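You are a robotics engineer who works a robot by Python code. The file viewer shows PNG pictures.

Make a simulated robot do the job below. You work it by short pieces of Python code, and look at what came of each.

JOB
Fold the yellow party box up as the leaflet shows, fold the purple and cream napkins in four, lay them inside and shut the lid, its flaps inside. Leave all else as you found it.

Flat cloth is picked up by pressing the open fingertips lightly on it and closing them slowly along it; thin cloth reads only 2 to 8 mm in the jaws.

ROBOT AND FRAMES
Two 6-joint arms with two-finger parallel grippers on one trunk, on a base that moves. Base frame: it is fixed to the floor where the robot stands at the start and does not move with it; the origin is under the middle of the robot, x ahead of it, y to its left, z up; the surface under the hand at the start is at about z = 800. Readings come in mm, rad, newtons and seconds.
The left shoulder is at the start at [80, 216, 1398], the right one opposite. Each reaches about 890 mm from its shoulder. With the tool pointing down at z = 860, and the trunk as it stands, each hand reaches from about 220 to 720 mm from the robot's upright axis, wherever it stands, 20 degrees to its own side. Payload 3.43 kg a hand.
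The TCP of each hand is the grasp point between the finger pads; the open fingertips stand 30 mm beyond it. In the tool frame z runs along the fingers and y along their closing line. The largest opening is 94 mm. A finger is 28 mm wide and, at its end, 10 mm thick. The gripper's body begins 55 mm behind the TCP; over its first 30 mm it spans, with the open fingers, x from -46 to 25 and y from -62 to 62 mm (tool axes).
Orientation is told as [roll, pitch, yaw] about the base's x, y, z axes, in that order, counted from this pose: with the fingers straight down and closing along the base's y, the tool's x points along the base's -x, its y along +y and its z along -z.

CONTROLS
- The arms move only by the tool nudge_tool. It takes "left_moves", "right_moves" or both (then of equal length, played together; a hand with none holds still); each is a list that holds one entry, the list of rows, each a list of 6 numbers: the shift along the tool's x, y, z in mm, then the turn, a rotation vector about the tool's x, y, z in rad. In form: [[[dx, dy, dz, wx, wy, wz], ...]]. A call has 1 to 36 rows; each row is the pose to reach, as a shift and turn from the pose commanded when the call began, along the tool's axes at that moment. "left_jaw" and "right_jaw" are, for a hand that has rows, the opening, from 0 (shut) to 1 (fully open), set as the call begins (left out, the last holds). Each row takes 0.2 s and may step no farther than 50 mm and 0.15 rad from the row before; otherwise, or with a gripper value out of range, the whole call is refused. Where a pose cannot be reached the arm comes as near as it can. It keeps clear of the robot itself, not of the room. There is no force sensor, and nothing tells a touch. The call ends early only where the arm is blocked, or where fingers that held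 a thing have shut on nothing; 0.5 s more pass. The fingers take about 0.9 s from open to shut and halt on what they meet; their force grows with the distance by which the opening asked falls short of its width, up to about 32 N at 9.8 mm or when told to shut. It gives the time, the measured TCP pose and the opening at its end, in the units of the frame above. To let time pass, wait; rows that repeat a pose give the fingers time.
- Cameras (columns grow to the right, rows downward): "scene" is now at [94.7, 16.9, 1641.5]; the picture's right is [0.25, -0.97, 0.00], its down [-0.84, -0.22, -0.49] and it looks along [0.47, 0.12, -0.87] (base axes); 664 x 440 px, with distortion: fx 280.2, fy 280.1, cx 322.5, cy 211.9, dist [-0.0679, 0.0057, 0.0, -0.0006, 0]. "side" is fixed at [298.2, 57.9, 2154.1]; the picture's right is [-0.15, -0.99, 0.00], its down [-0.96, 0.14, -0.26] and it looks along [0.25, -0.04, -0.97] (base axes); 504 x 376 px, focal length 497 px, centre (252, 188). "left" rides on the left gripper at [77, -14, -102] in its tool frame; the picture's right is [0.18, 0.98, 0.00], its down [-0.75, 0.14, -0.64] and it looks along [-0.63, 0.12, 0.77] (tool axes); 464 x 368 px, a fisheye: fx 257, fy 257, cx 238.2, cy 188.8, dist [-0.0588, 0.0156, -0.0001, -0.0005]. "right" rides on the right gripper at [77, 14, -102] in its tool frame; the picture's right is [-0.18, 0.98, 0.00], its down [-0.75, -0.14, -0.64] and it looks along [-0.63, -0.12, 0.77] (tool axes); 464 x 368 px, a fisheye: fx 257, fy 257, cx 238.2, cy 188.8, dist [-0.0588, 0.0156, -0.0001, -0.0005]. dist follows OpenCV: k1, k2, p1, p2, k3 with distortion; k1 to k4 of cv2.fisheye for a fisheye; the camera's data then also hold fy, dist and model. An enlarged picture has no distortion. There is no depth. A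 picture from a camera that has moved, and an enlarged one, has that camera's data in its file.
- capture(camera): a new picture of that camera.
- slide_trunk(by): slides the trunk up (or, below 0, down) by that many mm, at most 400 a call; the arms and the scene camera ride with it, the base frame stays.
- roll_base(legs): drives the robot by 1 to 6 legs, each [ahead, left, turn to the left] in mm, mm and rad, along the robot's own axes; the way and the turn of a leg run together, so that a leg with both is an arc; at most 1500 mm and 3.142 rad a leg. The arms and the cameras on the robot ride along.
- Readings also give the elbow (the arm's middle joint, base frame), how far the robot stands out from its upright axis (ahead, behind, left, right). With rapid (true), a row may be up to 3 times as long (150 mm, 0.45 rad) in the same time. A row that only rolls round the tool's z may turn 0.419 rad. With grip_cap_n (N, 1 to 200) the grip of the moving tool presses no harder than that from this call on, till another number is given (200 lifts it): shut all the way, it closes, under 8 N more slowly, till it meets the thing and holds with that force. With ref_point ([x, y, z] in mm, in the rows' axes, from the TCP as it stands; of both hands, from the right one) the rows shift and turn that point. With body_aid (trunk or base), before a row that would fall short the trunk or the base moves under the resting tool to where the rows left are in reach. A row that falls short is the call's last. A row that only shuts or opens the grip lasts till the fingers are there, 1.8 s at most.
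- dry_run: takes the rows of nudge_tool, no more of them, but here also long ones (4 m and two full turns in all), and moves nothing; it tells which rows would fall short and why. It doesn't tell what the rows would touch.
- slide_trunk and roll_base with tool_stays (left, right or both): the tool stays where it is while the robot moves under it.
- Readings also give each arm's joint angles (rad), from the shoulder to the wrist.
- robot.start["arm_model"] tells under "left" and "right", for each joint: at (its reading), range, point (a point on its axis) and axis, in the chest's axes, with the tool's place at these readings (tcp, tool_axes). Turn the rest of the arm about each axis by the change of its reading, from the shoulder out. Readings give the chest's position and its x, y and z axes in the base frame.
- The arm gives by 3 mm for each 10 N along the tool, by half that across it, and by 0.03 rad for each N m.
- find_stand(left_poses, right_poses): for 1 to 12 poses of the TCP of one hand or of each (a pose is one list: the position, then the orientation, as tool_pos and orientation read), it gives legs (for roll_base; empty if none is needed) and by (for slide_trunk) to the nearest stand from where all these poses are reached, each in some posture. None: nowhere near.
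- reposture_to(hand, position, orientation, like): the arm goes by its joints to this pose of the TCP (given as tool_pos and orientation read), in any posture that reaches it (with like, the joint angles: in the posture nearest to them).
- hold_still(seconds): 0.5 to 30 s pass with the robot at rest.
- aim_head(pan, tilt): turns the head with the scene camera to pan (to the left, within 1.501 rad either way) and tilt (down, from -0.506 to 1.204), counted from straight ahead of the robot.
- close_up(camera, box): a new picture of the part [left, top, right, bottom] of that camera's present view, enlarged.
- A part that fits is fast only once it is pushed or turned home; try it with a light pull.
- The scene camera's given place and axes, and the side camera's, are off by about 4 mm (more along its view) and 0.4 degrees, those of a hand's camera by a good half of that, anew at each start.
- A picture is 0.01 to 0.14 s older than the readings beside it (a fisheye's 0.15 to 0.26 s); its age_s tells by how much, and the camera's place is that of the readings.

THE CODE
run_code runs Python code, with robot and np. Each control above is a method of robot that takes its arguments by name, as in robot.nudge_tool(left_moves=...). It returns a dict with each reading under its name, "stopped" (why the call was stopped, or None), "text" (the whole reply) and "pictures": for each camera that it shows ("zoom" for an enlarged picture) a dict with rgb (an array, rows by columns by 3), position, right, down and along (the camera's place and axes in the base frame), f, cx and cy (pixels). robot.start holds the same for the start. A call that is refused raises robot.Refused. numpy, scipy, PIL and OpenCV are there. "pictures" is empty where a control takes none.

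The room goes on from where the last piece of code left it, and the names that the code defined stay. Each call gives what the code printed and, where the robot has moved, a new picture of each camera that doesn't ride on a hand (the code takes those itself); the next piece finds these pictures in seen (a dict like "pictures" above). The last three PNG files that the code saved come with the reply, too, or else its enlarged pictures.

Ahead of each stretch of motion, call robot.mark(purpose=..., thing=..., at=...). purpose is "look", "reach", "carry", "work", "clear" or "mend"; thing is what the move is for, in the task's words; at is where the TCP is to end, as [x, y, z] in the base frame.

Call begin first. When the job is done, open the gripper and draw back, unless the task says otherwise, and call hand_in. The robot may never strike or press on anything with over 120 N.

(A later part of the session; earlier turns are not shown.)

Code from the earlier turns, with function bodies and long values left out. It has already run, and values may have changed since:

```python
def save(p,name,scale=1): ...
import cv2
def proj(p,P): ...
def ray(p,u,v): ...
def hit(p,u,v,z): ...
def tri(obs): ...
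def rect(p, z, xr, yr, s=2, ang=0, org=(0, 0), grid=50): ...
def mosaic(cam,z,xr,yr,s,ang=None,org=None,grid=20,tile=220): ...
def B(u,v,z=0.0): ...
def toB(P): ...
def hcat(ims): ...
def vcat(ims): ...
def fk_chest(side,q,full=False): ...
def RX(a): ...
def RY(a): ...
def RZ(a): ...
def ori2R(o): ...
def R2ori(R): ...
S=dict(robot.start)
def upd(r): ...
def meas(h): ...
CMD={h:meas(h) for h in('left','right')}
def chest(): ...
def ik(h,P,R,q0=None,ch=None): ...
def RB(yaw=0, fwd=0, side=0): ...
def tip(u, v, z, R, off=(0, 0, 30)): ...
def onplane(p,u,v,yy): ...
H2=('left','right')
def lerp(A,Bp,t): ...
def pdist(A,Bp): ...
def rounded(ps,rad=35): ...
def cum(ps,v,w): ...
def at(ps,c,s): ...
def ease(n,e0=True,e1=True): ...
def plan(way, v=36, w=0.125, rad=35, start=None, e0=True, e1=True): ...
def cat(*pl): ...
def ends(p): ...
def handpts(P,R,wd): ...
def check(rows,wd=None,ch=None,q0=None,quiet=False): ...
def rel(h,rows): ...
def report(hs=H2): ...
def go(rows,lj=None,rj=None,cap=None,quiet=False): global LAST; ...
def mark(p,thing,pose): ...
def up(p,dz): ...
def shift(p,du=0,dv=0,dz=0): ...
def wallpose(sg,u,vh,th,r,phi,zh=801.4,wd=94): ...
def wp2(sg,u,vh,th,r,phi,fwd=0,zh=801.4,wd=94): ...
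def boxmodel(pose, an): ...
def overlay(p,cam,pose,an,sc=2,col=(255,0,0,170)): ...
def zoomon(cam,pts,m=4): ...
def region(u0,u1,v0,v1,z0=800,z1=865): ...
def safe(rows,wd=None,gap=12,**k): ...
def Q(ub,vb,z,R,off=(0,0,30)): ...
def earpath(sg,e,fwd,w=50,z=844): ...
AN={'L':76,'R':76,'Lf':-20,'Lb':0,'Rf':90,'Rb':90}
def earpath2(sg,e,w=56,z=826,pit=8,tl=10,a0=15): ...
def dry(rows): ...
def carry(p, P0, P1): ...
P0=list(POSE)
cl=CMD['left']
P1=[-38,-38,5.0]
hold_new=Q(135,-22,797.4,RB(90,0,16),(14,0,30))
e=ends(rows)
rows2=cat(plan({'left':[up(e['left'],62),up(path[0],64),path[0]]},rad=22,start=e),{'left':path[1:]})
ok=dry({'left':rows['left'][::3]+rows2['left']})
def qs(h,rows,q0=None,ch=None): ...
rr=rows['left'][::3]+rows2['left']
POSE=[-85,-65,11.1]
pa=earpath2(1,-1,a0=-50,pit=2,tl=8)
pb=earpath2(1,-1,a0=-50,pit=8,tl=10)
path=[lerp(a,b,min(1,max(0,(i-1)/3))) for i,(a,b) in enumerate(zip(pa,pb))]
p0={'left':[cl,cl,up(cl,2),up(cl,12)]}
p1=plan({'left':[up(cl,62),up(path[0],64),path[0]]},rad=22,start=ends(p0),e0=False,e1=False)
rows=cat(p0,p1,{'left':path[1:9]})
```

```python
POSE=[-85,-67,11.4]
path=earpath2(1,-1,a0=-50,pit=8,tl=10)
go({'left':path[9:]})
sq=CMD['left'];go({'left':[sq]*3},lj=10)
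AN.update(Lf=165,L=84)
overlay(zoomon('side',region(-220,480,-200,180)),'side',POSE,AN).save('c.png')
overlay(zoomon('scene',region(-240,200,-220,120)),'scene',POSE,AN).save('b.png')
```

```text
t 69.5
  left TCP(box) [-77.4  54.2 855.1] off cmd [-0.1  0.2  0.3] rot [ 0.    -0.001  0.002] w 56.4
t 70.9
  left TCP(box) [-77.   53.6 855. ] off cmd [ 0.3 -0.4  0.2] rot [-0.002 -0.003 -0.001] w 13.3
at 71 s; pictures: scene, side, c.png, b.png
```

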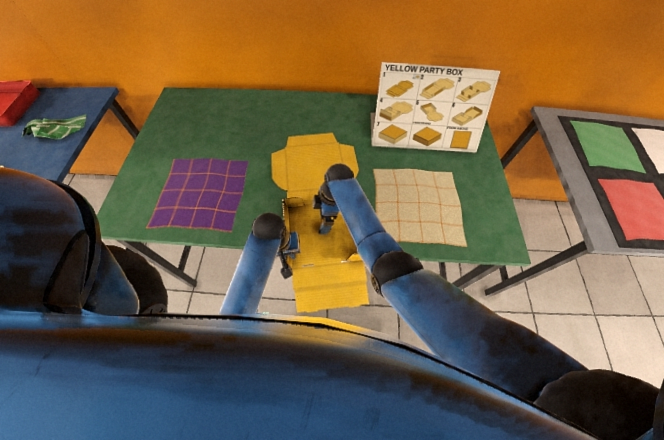

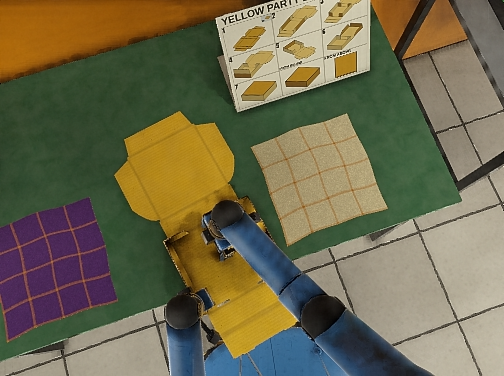

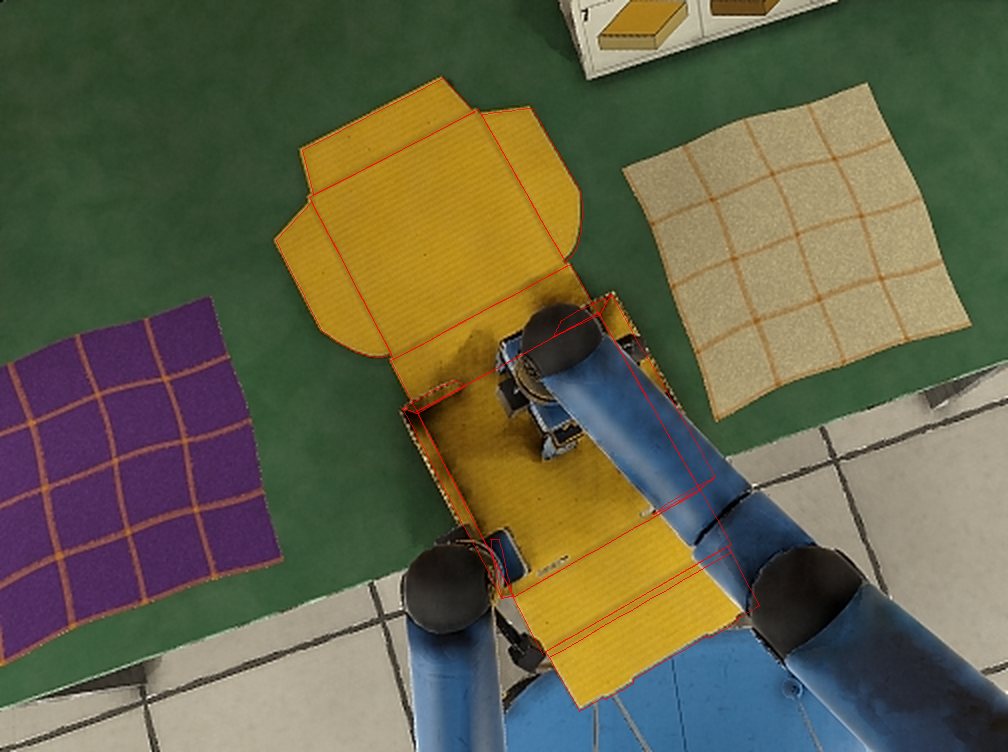

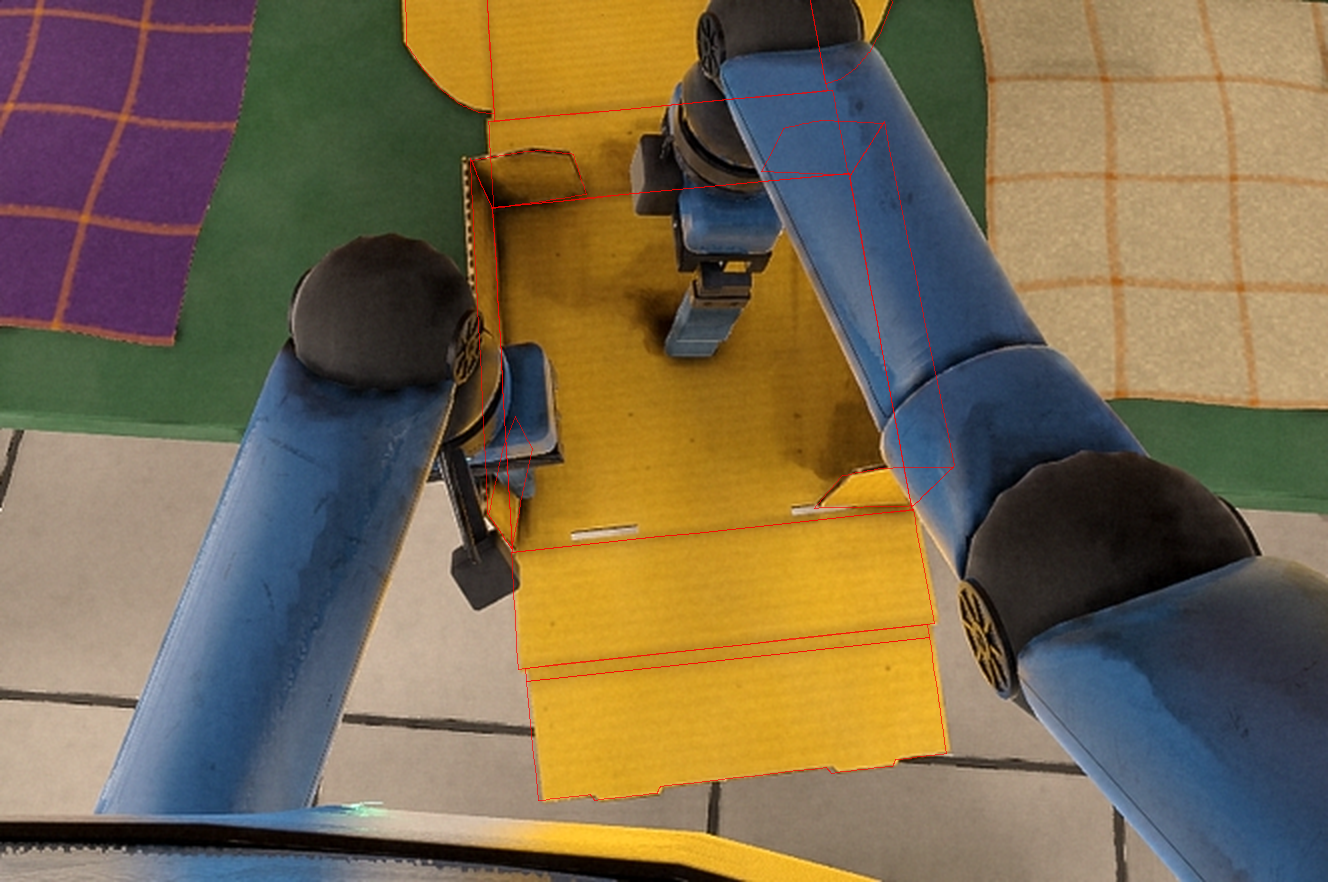

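```python
ZH=801.4
def frontplan(sg,w=46,vc=25,pmax=36,tl=32):
    # sg=+1: left hand from the left side; far finger is +y for yaw -90, -y for yaw +90
    fy=sg;yaw=-90*sg
    def Rr(fwd,t):return RB(yaw,fwd,-sg*t)
    ref=(-14,fy*(w/2+15),-6)
    pre=Q(-52,sg*126,800,Rr(0,tl),ref)
    A=[Q(-52,sg*118,797,Rr(0,tl),ref)]
    for F in(-2,8,19,30,41,52,63,73,82):
        t=np.radians(F);A.append(Q(-53*np.cos(t)-1.5*np.sin(t),sg*112,ZH+53*np.sin(t)-1.5*np.cos(t),Rr(np.interp(F,[30,82],[0,14]),tl),ref))
    oc=(0,fy*(w/2+10),30);pc=(0,fy*w/2,30)
    Bq=[]
    for ub,vb,z,f,t in((-6,88,832,20,28),(-4,78,843,26,22),(-3,66,854,31,16),(-2,54,865,pmax-2,10),(-1,44,875,pmax,5)):
        Bq.append(Q(ub,sg*vb,z,Rr(f,t),oc))
    for g,d,vb in((80,17,36),(66,23,30),(52,29,vc),(40,34,vc)):
        t=np.radians(g);Bq.append(Q(4+d*np.cos(t)-1.2*np.sin(t),sg*vb,ZH+68+d*np.sin(t)+1.2*np.cos(t),Rr(pmax,0),oc))
    C=[]
    for p,dz in((pmax,8),(30,10),(23,12),(16,14),(9,17),(3,21),(0,28),(0,35),(0,41)):
        C.append(Q(-2,sg*vc,ZH+65,Rr(p,0),(0,-fy*w/2,30-dz)))
    return pre,A,Bq,C
pre,A,Bq,C=frontplan(1)
cl=CMD['left']
p0={'left':[cl,cl,up(cl,2),up(cl,12)]}
p1=plan({'left':[up(cl,62),shift(up(pre,95),0,25,0),shift(pre,0,12,30),pre]},rad=22,start=ends(p0),e0=False)
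allr=cat(p0,p1,{'left':A+Bq+C})
check(allr,{'left':46,'right':94})
dry({'left':p1['left']+A});dry({'left':p1['left'][::3]+A[::2]+Bq+C})
for nm,L_ in(('A',A),('B',Bq),('C',C)):
    print(nm,[tuple(round(float(x),1) for x in pdist(a,b)*np.array([1,57.3])) for a,b in zip(L_[:-1],L_[1:])])
print(pdist(A[-1],Bq[0]),pdist(Bq[-1],C[0]))
for i,(q,el,e_) in enumerate(qs('left',allr['left'])):
    if i%2==0:print(i+1,q.round(2),el.round(0),round(e_,1))
```

```text
rows 50 hand gap 13@49 arm gap -0@49 {'left': ('err 0.0 margin 0.20 dq 0.50 zmin 752', [-0.37, -0.1, 0.0, 1.86, 0.0, -1.77, -0.83])}
dry: left hand would fall short: row 10, 11, 12, 13, 14, 15, 16, 17, 18, 19, 20, 21, 22, 23, 24, 25 (row 10: the arm would meet the robot's body; short by 4.0 mm and 0.052 rad; another posture of the arm reaches the last pose; with body_aid the robot looks for a place from which the rows are in reach)
dry: left hand would fall short: row 4, 5, 6, 7, 8, 9, 10 (row 4: the arm would meet the robot's body; short by 4.0 mm and 0.052 rad; another posture of the arm reaches the last pose; with body_aid the robot looks for a place from which the rows are in reach)
A [(6.2, 0.0), (9.2, 0.0), (10.2, 0.0), (10.2, 0.0), (9.1, 3.0), (9.5, 3.0), (9.9, 3.0), (9.4, 2.7), (8.7, 2.4)]
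B [(15.3, 8.5), (16.3, 7.8), (16.0, 6.7), (13.7, 5.4), (15.7, 5.0), (9.9, 0.0), (10.2, 0.0), (8.4, 0.0)]
C [(4.9, 6.0), (5.3, 7.0), (5.2, 7.0), (6.1, 7.0), (6.5, 6.0), (8.2, 3.0), (7.0, 0.0), (6.0, 0.0)]
(np.float64(24.24365088185139), np.float64(0.1258397816586677)) (np.float64(18.745038497235534), np.float64(0.0))
1 [-0.05 -0.28  0.    2.02  0.07 -1.64  0.42] [  16.  219. -358.] 0.0
3 [-0.05 -0.28  0.    2.03  0.07 -1.64  0.43] [  16.  219. -358.] 0.0
5 [-0.05 -0.26  0.    2.16  0.07 -1.79  0.43] [  21.  218. -359.] 0.0
7 [-0.01 -0.35  0.    2.25  0.12 -1.73  0.17] [  -9.  217. -353.] 0.0
9 [ 0.05 -0.44  0.    2.28  0.19 -1.64 -0.11] [ -40.  210. -344.] 0.0
11 [ 0.13 -0.51  0.    2.29  0.28 -1.57 -0.43] [ -64.  197. -334.] 0.0
13 [ 0.24 -0.57  0.    2.29  0.38 -1.55 -0.78] [ -80.  177. -325.] 0.0
15 [ 0.36 -0.61  0.    2.27  0.46 -1.57 -1.15] [ -85.  153. -318.] 0.0
17 [ 0.49 -0.63  0.    2.25  0.53 -1.64 -1.5 ] [ -82.  130. -315.] 0.0
19 [ 0.51 -0.62  0.    2.1   0.55 -1.57 -1.74] [ -79.  127. -316.] 0.0
21 [ 0.41 -0.6   0.    1.94  0.57 -1.4  -1.73] [ -79.  147. -320.] 0.0
23 [ 0.32 -0.59  0.    1.9   0.58 -1.33 -1.68] [ -82.  162. -322.] 0.0
25 [ 0.27 -0.6   0.    1.94  0.58 -1.33 -1.62] [ -88.  169. -320.] 0.0
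27 [ 0.28 -0.6   0.    2.    0.57 -1.38 -1.59] [ -88.  168. -320.] 0.0
29 [ 0.25 -0.63  0.    2.05  0.56 -1.28 -1.55] [ -98.  170. -315.] 0.0
31 [ 0.22 -0.64  0.    2.06  0.55 -1.17 -1.52] [-101.  175. -313.] 0.0
33 [-0.14 -0.68  0.    2.12  0.28 -0.92 -1.09] [-116.  243. -306.] 0.0
35 [-0.73 -0.61  0.    2.14 -0.41 -1.08 -0.29] [ -52.  333. -319.] 0.0
37 [-0.94 -0.47  0.    2.11 -0.59 -1.41 -0.22] [   2.  321. -340.] 0.0
39 [-0.91 -0.38  0.    2.11 -0.6  -1.53 -0.33] [  19.  294. -350.] 0.0
41 [-0.85 -0.35  0.    2.09 -0.58 -1.51 -0.39] [  21.  282. -353.] 0.0
43 [-0.69 -0.3   0.    2.08 -0.45 -1.52 -0.55] [  26.  260. -357.] 0.0
45 [-0.52 -0.21  0.    2.05 -0.22 -1.66 -0.72] [  47.  234. -362.] 0.0
47 [-0.4  -0.11  0.    1.95 -0.04 -1.8  -0.82] [  77.  217. -364.] 0.0
49 [-0.37 -0.09  0.    1.88  0.   -1.79 -0.83] [  82.  214. -364.] 0.0
at 71 s; pictures: scene, side
```

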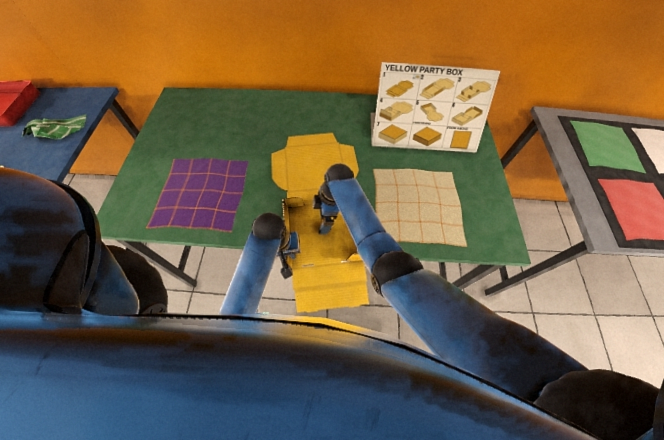

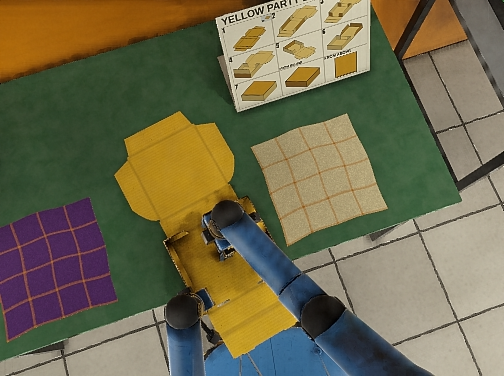

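```python
pre,A,Bq,C=frontplan(-1,vc=20)
holdL=Q(163,12,797.4,RB(-90,0,-14),(14,0,30))
cl=CMD['left'];cr=CMD['right']
p0={'left':[cl,cl,up(cl,2),up(cl,14),up(cl,36),up(cl,58)]}
pr_=[up(cr,80),shift(up(pre,100),40,-20,0),shift(pre,0,-14,35),pre]
p1=plan({'left':[shift(cl,25,25,72),shift(up(holdL,85),-20,50,0),up(holdL,60),holdL],'right':pr_},rad=25,start=ends(p0),w=0.13)
swap=cat(p0,p1)
check(swap,{'left':94,'right':94})
allr=cat(swap,{'right':A+Bq+C})
check(cat({h:swap[h][-1:] for h in H2},{'right':A+Bq+C}),{'left':94,'right':46},q0=check(swap,quiet=True))
dry({h:allr[h][6:len(swap[h]):4]+allr[h][len(swap[h]):] for h in H2})
for i,(q,el,e_) in enumerate(qs('right',allr['right'])):
    if i%3==0:print(i+1,q.round(2),el.round(0),round(e_,1))
```

```text
rows 24 hand gap 41@8 arm gap 84@5 {'right': ('err 0.0 margin 0.12 dq 0.15 zmin 755', [-0.08, -0.16, 0.0, 1.61, 0.53, -1.62, -1.87]), 'left': ('err 0.0 margin 0.13 dq 0.14 zmin 797', [-0.09, 0.19, 0.0, 1.44, 0.22, -1.52, -1.12])}
rows 29 hand gap 18@26 arm gap 34@28 {'right': ('err 0.0 margin 0.24 dq 0.21 zmin 752', [-0.71, 0.17, 0.0, 1.56, 0.0, -1.73, -1.22]), 'left': ('err 0.0 margin 0.49 dq 0.00 zmin 797', [-0.09, 0.19, 0.0, 1.44, 0.22, -1.52, -1.12])}
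dry: every row is in reach
1 [-0.58  0.59  0.    0.82  0.21 -1.37 -1.39] [ 274.  -89. -280.] 0.0
4 [-0.58  0.59  0.    0.82  0.21 -1.37 -1.39] [ 274.  -89. -280.] 0.0
7 [-0.58  0.57  0.    0.89  0.21 -1.42 -1.38] [ 271.  -91. -284.] 0.0
10 [-0.54  0.46  0.    1.27  0.24 -1.69 -1.35] [ 247. -114. -307.] 0.0
13 [-0.42  0.24  0.    1.56  0.36 -1.77 -1.44] [ 193. -166. -342.] 0.0
16 [-0.24  0.07  0.    1.74  0.47 -1.84 -1.57] [ 138. -201. -359.] 0.0
19 [-0.04 -0.08  0.    1.82  0.55 -1.88 -1.76] [  87. -215. -364.] 0.0
22 [-0.05 -0.16  0.    1.68  0.53 -1.69 -1.86] [  57. -217. -363.] 0.0
25 [-0.11 -0.16  0.    1.61  0.54 -1.6  -1.85] [  59. -218. -363.] 0.0
28 [-0.13 -0.17  0.    1.68  0.54 -1.64 -1.8 ] [  54. -219. -363.] 0.0
31 [-0.14 -0.19  0.    1.76  0.57 -1.59 -1.76] [  48. -220. -363.] 0.0
34 [-0.15 -0.2   0.    1.78  0.59 -1.45 -1.74] [  45. -221. -362.] 0.0
37 [-0.57 -0.37  0.    2.01  0.15 -1.05 -1.32] [  -2. -268. -351.] 0.0
40 [-0.9  -0.31  0.    2.04 -0.33 -1.2  -1.  ] [  34. -273. -357.] 0.0
43 [-0.91 -0.22  0.    1.99 -0.33 -1.23 -1.  ] [  52. -251. -361.] 0.0
46 [-0.8  -0.05  0.    1.89 -0.17 -1.47 -1.14] [  92. -203. -364.] 0.0
49 [-0.72  0.14  0.    1.66 -0.02 -1.75 -1.22] [ 146. -158. -353.] 0.0
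52 [-0.71  0.17  0.    1.56  0.   -1.73 -1.22] [ 153. -153. -351.] 0.0
at 71 s; pictures: scene, side
```

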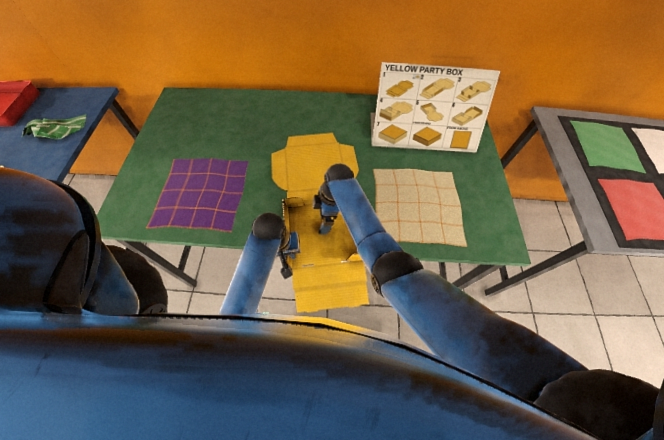

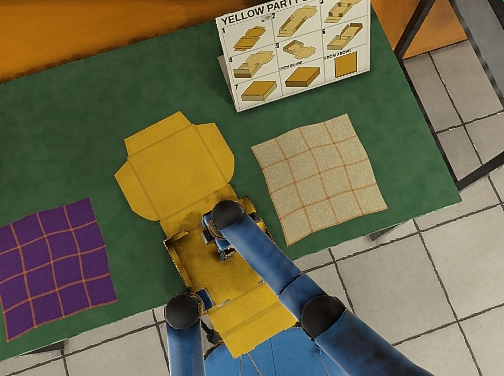

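```python
from scipy.spatial import cKDTree
from matplotlib.path import Path as MPath
```

```text
Traceback (most recent call last):
  File "code47", line 3, in <module>
    from matplotlib.path import Path as MPath
ModuleNotFoundError: No module named 'matplotlib'
at 71 s; pictures: none, as the robot has not moved
```

```python
from scipy.spatial import cKDTree
def boxcloud(pose,an,skip=()):
    pan=boxmodel(pose,an);pts=[];lab=[]
    for n,P_ in pan.items():
        if n[0]=='M' or n in skip:continue
        M=pan['M'+n];loc=((P_-M[:3,3])@M[:3,:3])[:,:2].astype(np.float32)
        for x in np.arange(loc[:,0].min(),loc[:,0].max()+3,3):
            for y in np.arange(loc[:,1].min(),loc[:,1].max()+3,3):
                if cv2.pointPolygonTest(loc,(float(x),float(y)),True)>-1.5:pts.append(M[:3,:3]@[x,y,0]+M[:3,3]);lab.append(n)
    return np.array(pts),lab
def handboxes(w):
    bx=[]
    for sg in(-1,1):
        bx.append(('tip',[-14,14],sorted([sg*w/2,sg*(w/2+10)]),[8,30]));bx.append(('finger',[-14,14],sorted([sg*w/2,sg*(w/2+16)]),[-55,8]))
    bx+= [('body',[-24,25],[-64,64],[-120,-55]),('bump',[-46,-24],[-24,24],[-95,-55]),('cam',[55,100],[-35,35],[-128,-84]),('wrist',[-45,45],[-45,45],[-250,-120])]
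    return bx
def boxgap(rows,wd,pose=None,an=None,skip=('base',),show=6,lim=12):
    pts,lab=boxcloud(pose or POSE,an or AN,skip)
    for h in rows:
        out=[]
        for i,(P_,R_) in enumerate(rows[h]):
            L_=(pts-P_)@R_;best=(1e9,'','')
            for nm,x,y,z in handboxes(wd[h]):
                lo=np.array([x[0],y[0],z[0]]);hi=np.array([x[1],y[1],z[1]]);d=np.linalg.norm(np.maximum(0,np.maximum(lo-L_,L_-hi)),axis=1);j=d.argmin()
                best=min(best,(d[j],nm,lab[j]))
            if best[0]<lim:out.append('%d:%.0f %s/%s'%(i,*best))
        print(' boxgap',h,out)
AN={'L':76,'R':76,'Lf':90,'Lb':90,'Rf':90,'Rb':90}
boxgap(p1,{'left':94,'right':70})
```

```text
boxgap left ['16:5 tip/K', '17:1 tip/K']
 boxgap right ['7:2 tip/Rf', '8:9 tip/Rf', '9:8 tip/R', '10:0 tip/R', '11:5 tip/R', '15:9 tip/F', '16:11 finger/F']
at 71 s; pictures: none, as the robot has not moved
```

```python
pr_=[up(cr,92),shift(up(pre,135),40,-5,0),shift(pre,0,-22,60),pre]
p1=plan({'left':[shift(cl,25,25,72),shift(up(holdL,85),-20,50,0),up(holdL,60),holdL],'right':pr_},rad=25,start=ends(p0),w=0.13)
boxgap(p1,{'left':94,'right':60})
safe(cat(p0,p1),{'left':94,'right':94})
```

```text
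boxgap left ['16:5 tip/K', '17:1 tip/K']
 boxgap right ['15:8 tip/F', '16:11 finger/F']
rows 24 hand gap 38@8 arm gap 84@5 {'right': ('err 0.0 margin 0.05 dq 0.16 zmin 755', [-0.08, -0.16, 0.0, 1.61, 0.53, -1.62, -1.87]), 'left': ('err 0.0 margin 0.13 dq 0.14 zmin 797', [-0.09, 0.19, 0.0, 1.44, 0.22, -1.52, -1.12])}
at 71 s; pictures: none, as the robot has not moved
```

```python
mark('clear','yellow party box, left front ear',p0['left'][-1])
go(p0,lj=94,quiet=True)
mark('reach','yellow party box, front wall',pre)
go(p1,lj=94,rj=46)
overlay(zoomon('side',region(-220,480,-200,180)),'side',POSE,AN).save('c.png')
overlay(robot.capture(camera='right')['pictures']['right'],'right',POSE,AN,2).save('b.png')
overlay(zoomon('scene',region(-240,200,-220,120)),'scene',POSE,AN).save('a.png')
```

```text
t 77.6
  left TCP(box) [ 74.8 -29.3 835.3] off cmd [ 1.2 -0.1  5.4] rot [ 0.004 -0.001 -0.001] w 93.1
  right TCP(box) [-147.  -216.4  787.5] off cmd [-0.4  0.5  0. ] rot [-0.001 -0.001 -0.001] w 46.2
at 78 s; pictures: scene, side, c.png, b.png, a.png
```

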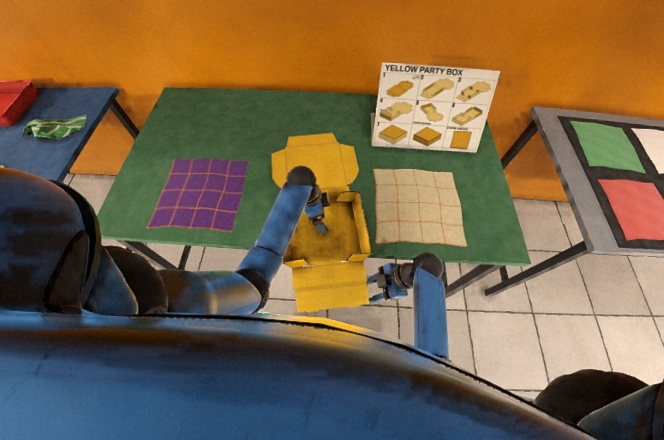

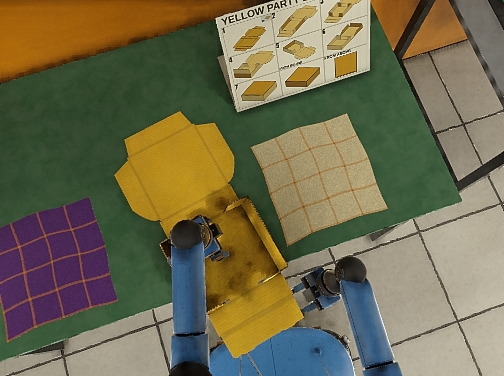

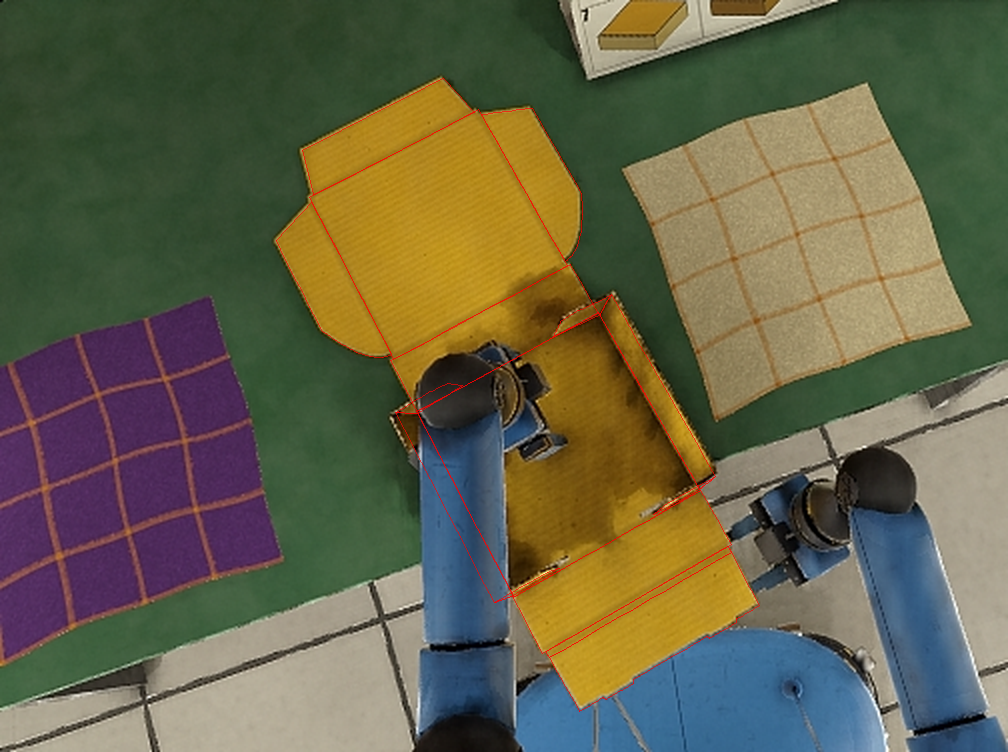

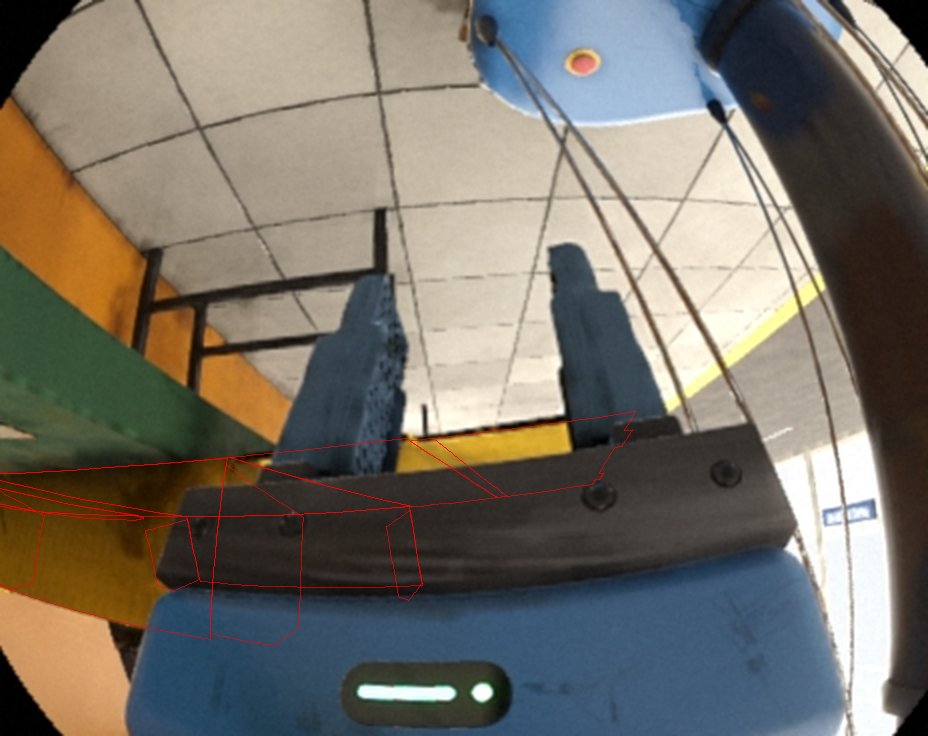

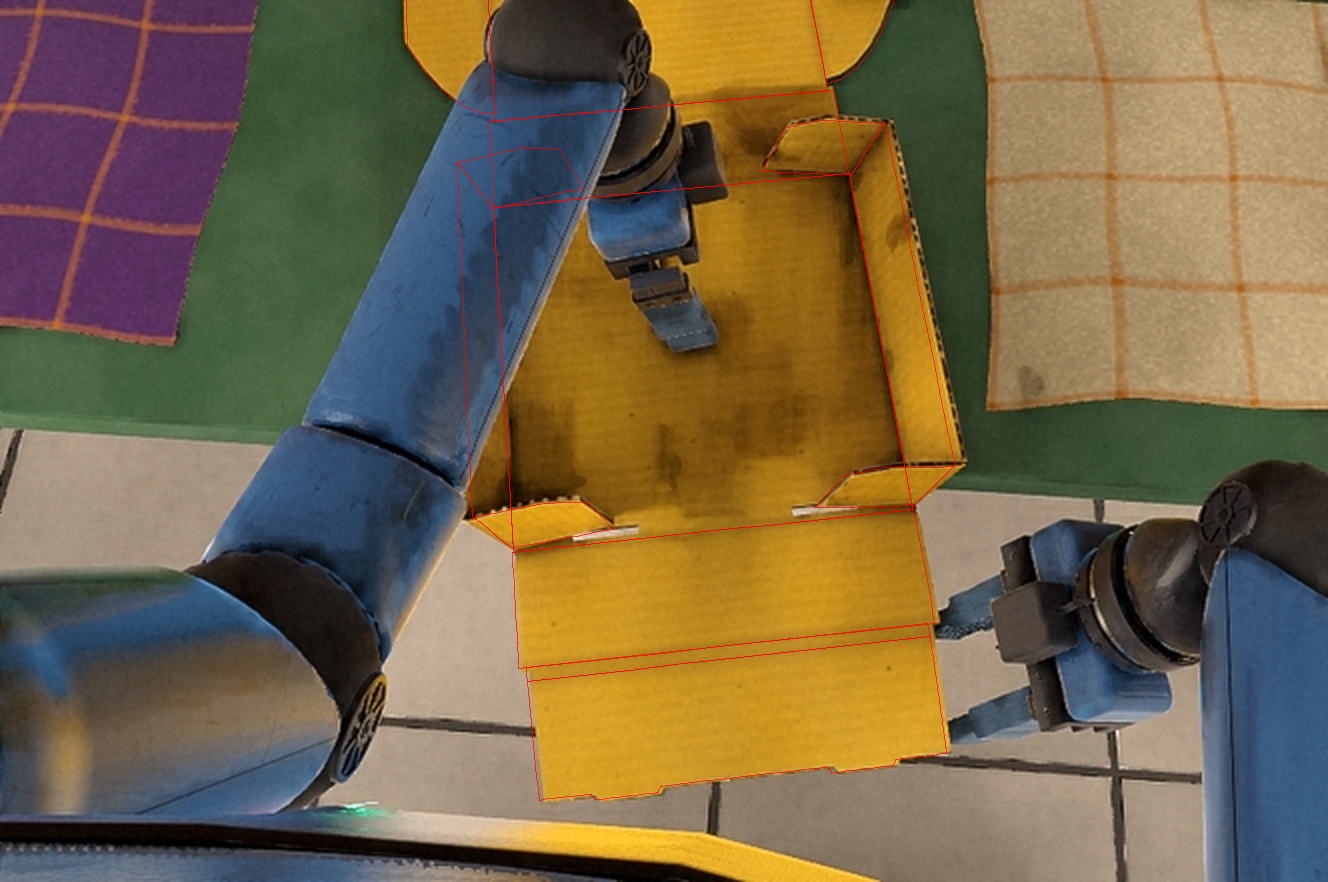

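```python
mark('work','yellow party box, front wall',A[-1])
go({'right':A});report(['left'])
AN['F']=82
overlay(zoomon('side',region(-160,200,-220,120,800,940)),'side',POSE,AN).save('c.png')
overlay(robot.capture(camera='right')['pictures']['right'],'right',POSE,AN,2).save('b.png')
overlay(zoomon('scene',region(-160,200,-220,120,800,940)),'scene',POSE,AN).save('a.png')
```

```text
t 80.0
  right TCP(box) [-107.1 -189.8  832.7] off cmd [-1.6 -0.4 -0.8] rot [0.001 0.007 0.003] w 45.8
  left TCP(box) [ 75.6 -29.2 835.3] off cmd [1.9 0.1 5.4] rot [ 0.006  0.    -0.002] w 93.3
at 80 s; pictures: scene, side, c.png, b.png, a.png
```

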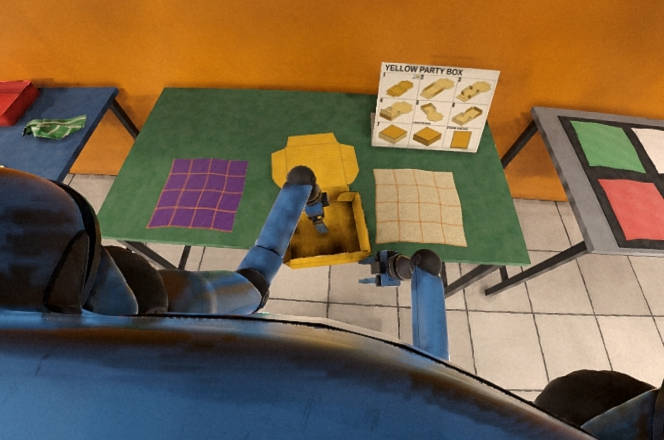

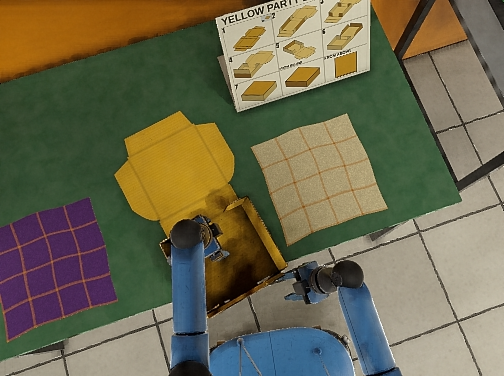

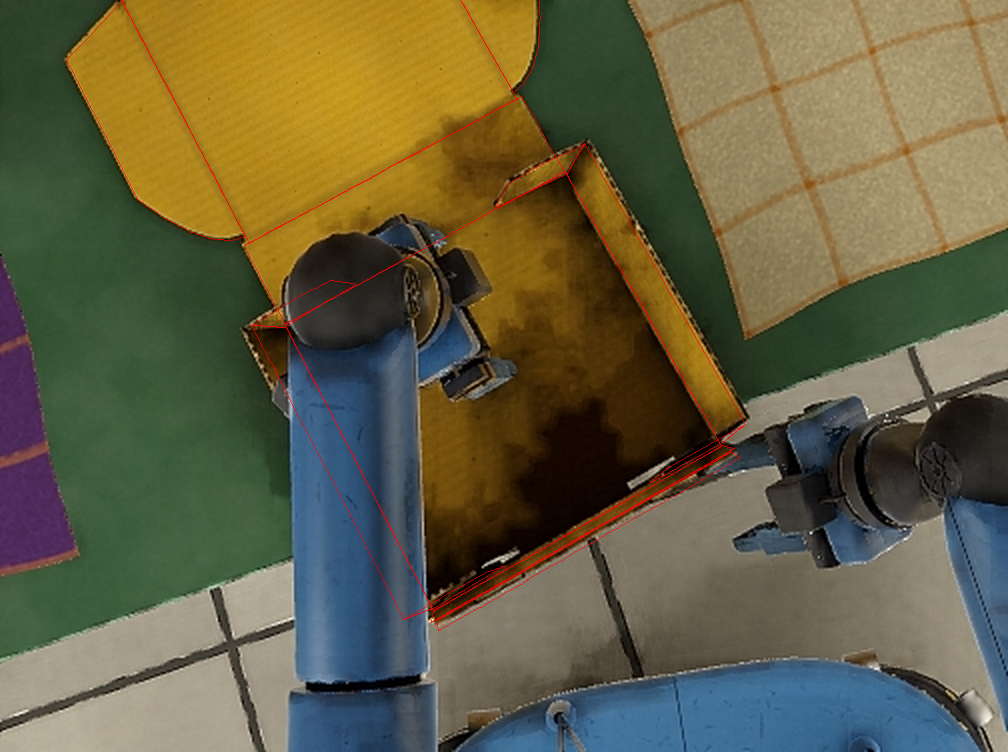

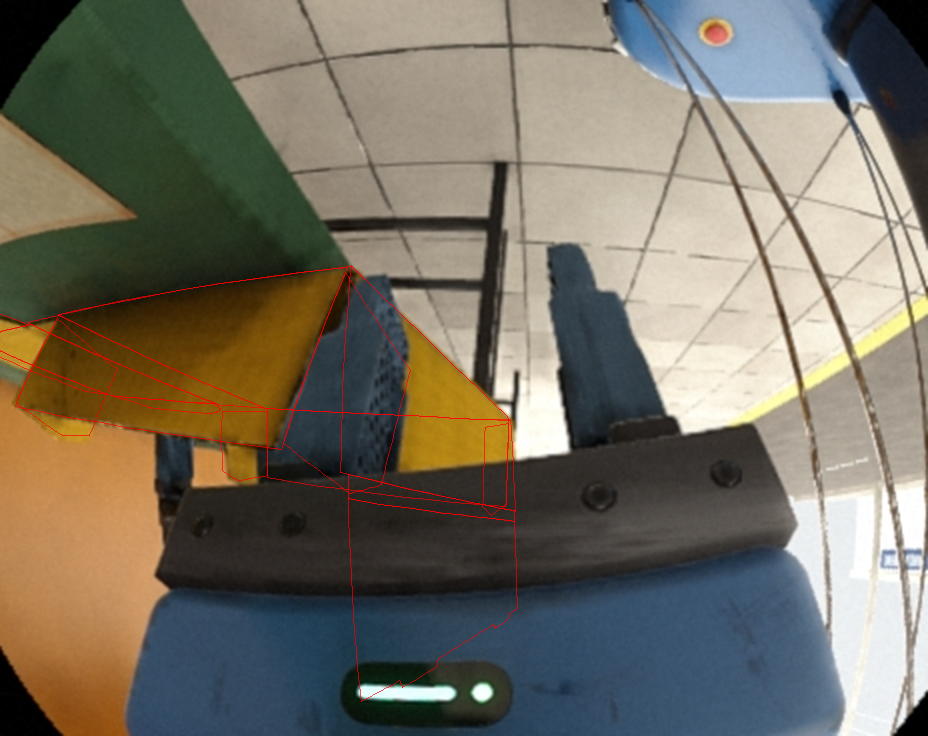

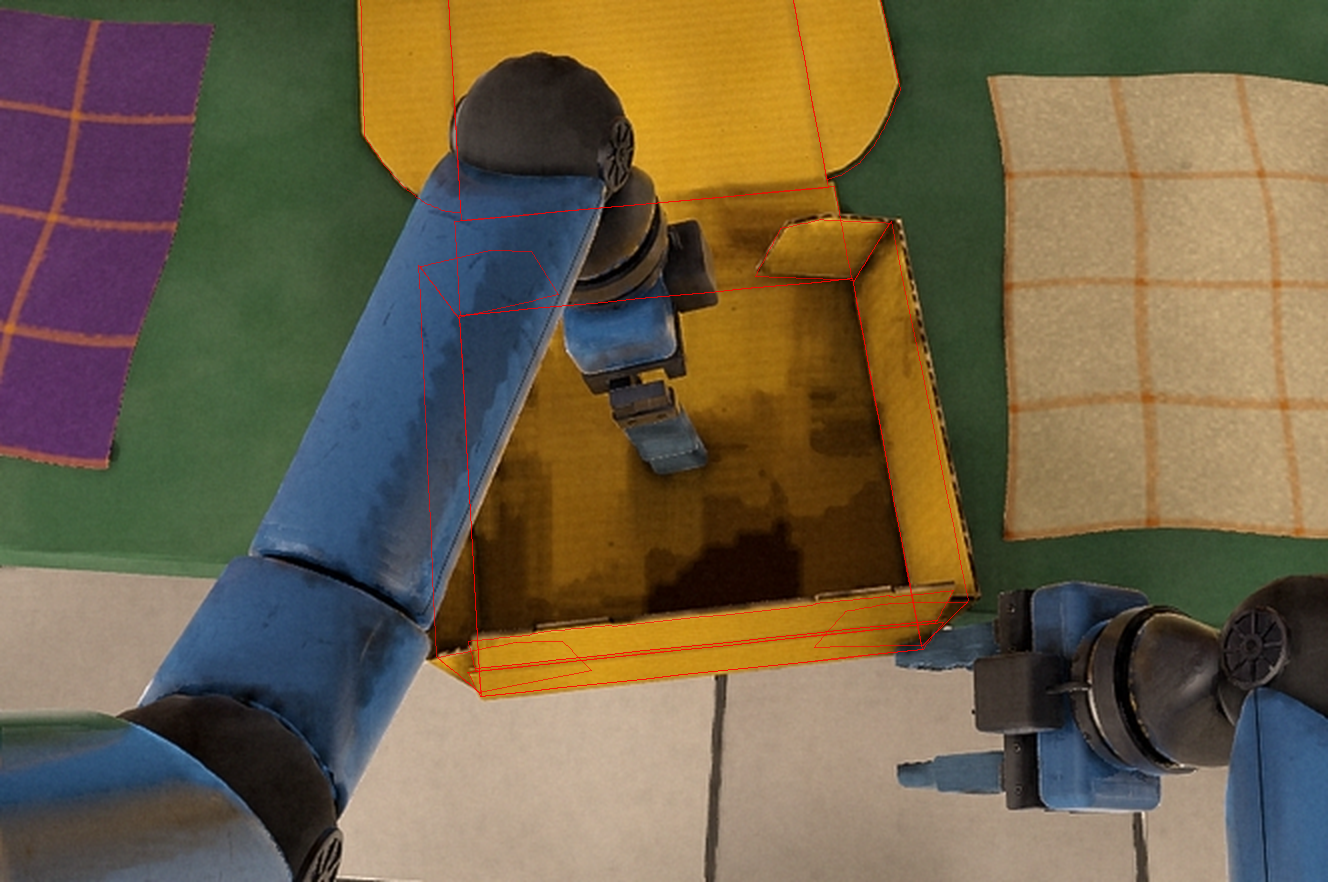

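```python
pre,A,Bq,C=frontplan(-1,vc=20)
L=[lerp(A[-1],Bq[0],0.5)]+Bq
mark('work','yellow party box, inner front wall',L[-1])
go({'right':L});report(['left'])
AN.update(F=86,F2=27,F3=27)
overlay(zoomon('side',region(-160,200,-220,120,800,940)),'side',POSE,AN).save('c.png')
overlay(robot.capture(camera='right')['pictures']['right'],'right',POSE,AN,2).save('b.png')
overlay(robot.capture(camera='left')['pictures']['left'],'left',POSE,AN,2).save('a.png')
```

```text
t 82.4
  right TCP(box) [-97.9 -89.4 897.5] off cmd [-2.1  0.2  0.5] rot [ 0.003 -0.001 -0.005] w 45.8
  left TCP(box) [ 76.1 -28.9 835.3] off cmd [2.4 0.4 5.4] rot [ 0.006  0.    -0.002] w 93.3
at 82 s; pictures: scene, side, c.png, b.png, a.png
```

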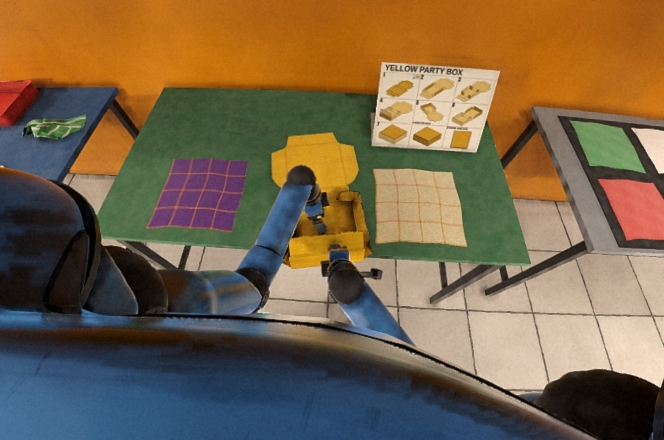

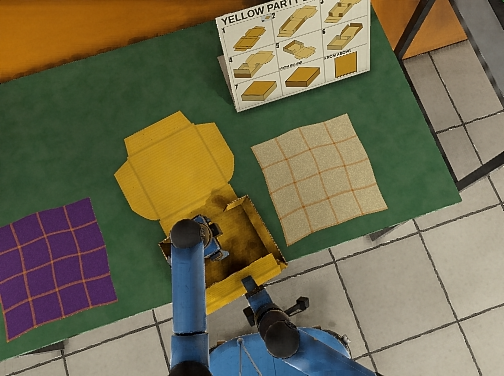

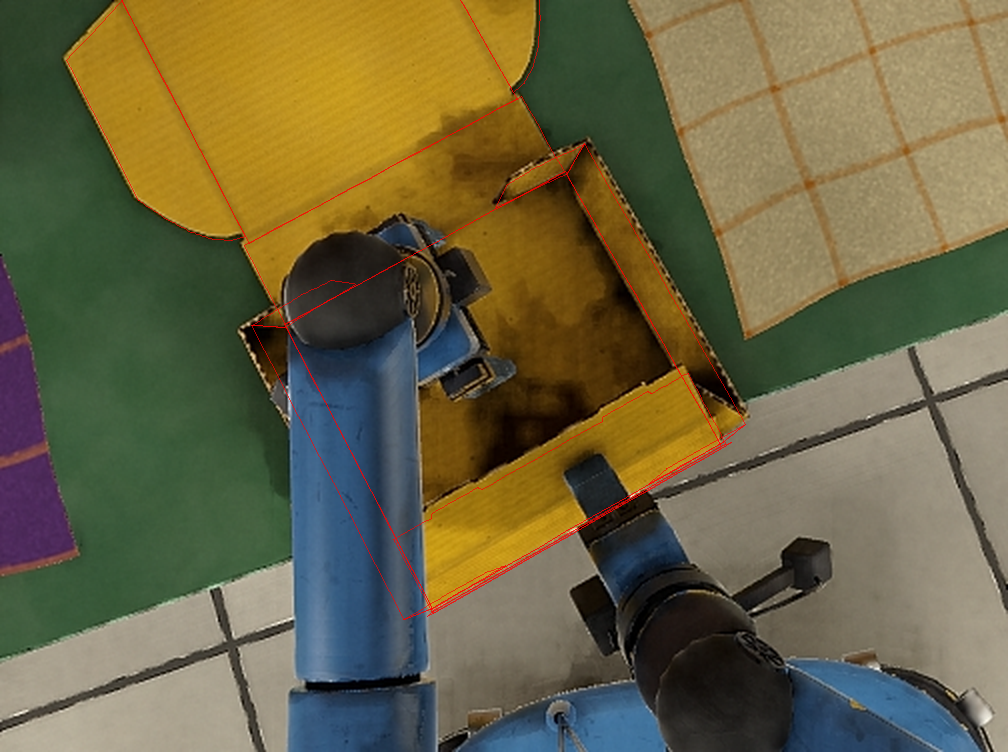

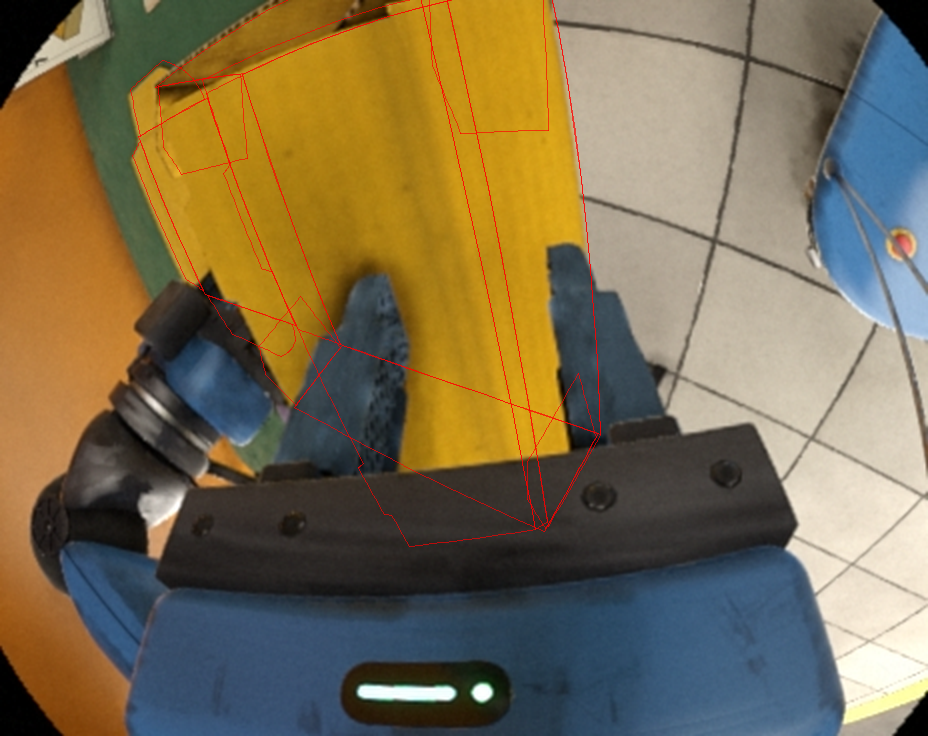

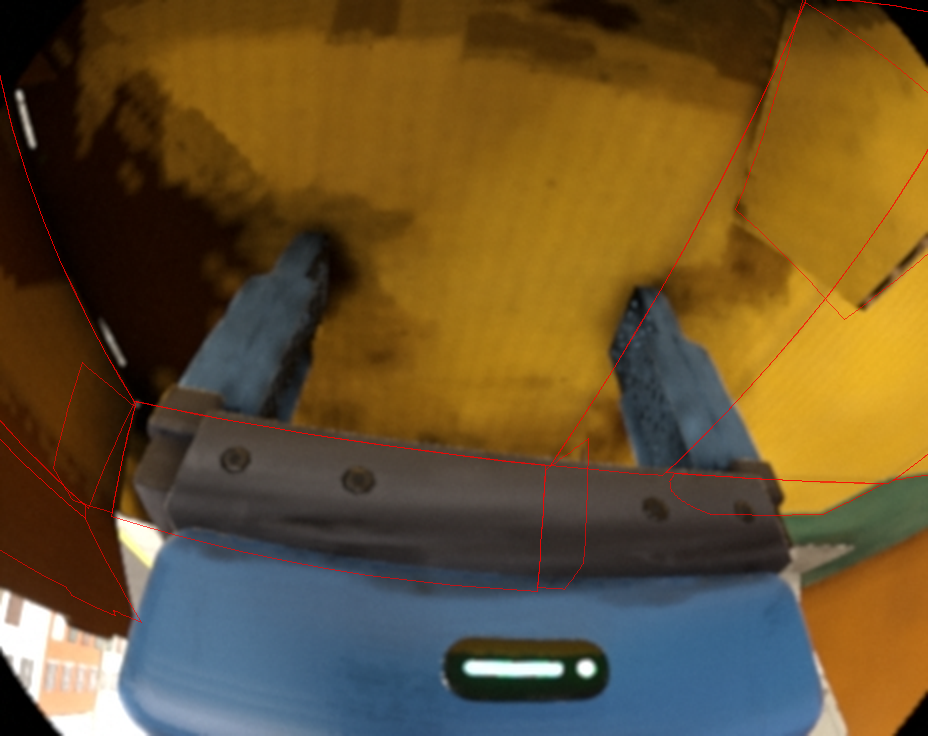

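```python
POSE=[-83.5,-66.5,11.4]
AN.update(F=93,F2=24,F3=24,L=71,R=74,Lf=93,Rf=93)
overlay(zoomon('side',region(-80,30,-220,-120,800,910)),'side',POSE,AN).save('c.png')
overlay(robot.close_up(camera='right',box=[60,0,320,235])['pictures']['zoom'],'right',POSE,AN,2.2).save('b.png')
overlay(zoomon('scene',region(-130,30,-200,80,800,920)),'scene',POSE,AN).save('a.png')
```

```text
at 82 s; pictures: c.png, b.png, a.png
```

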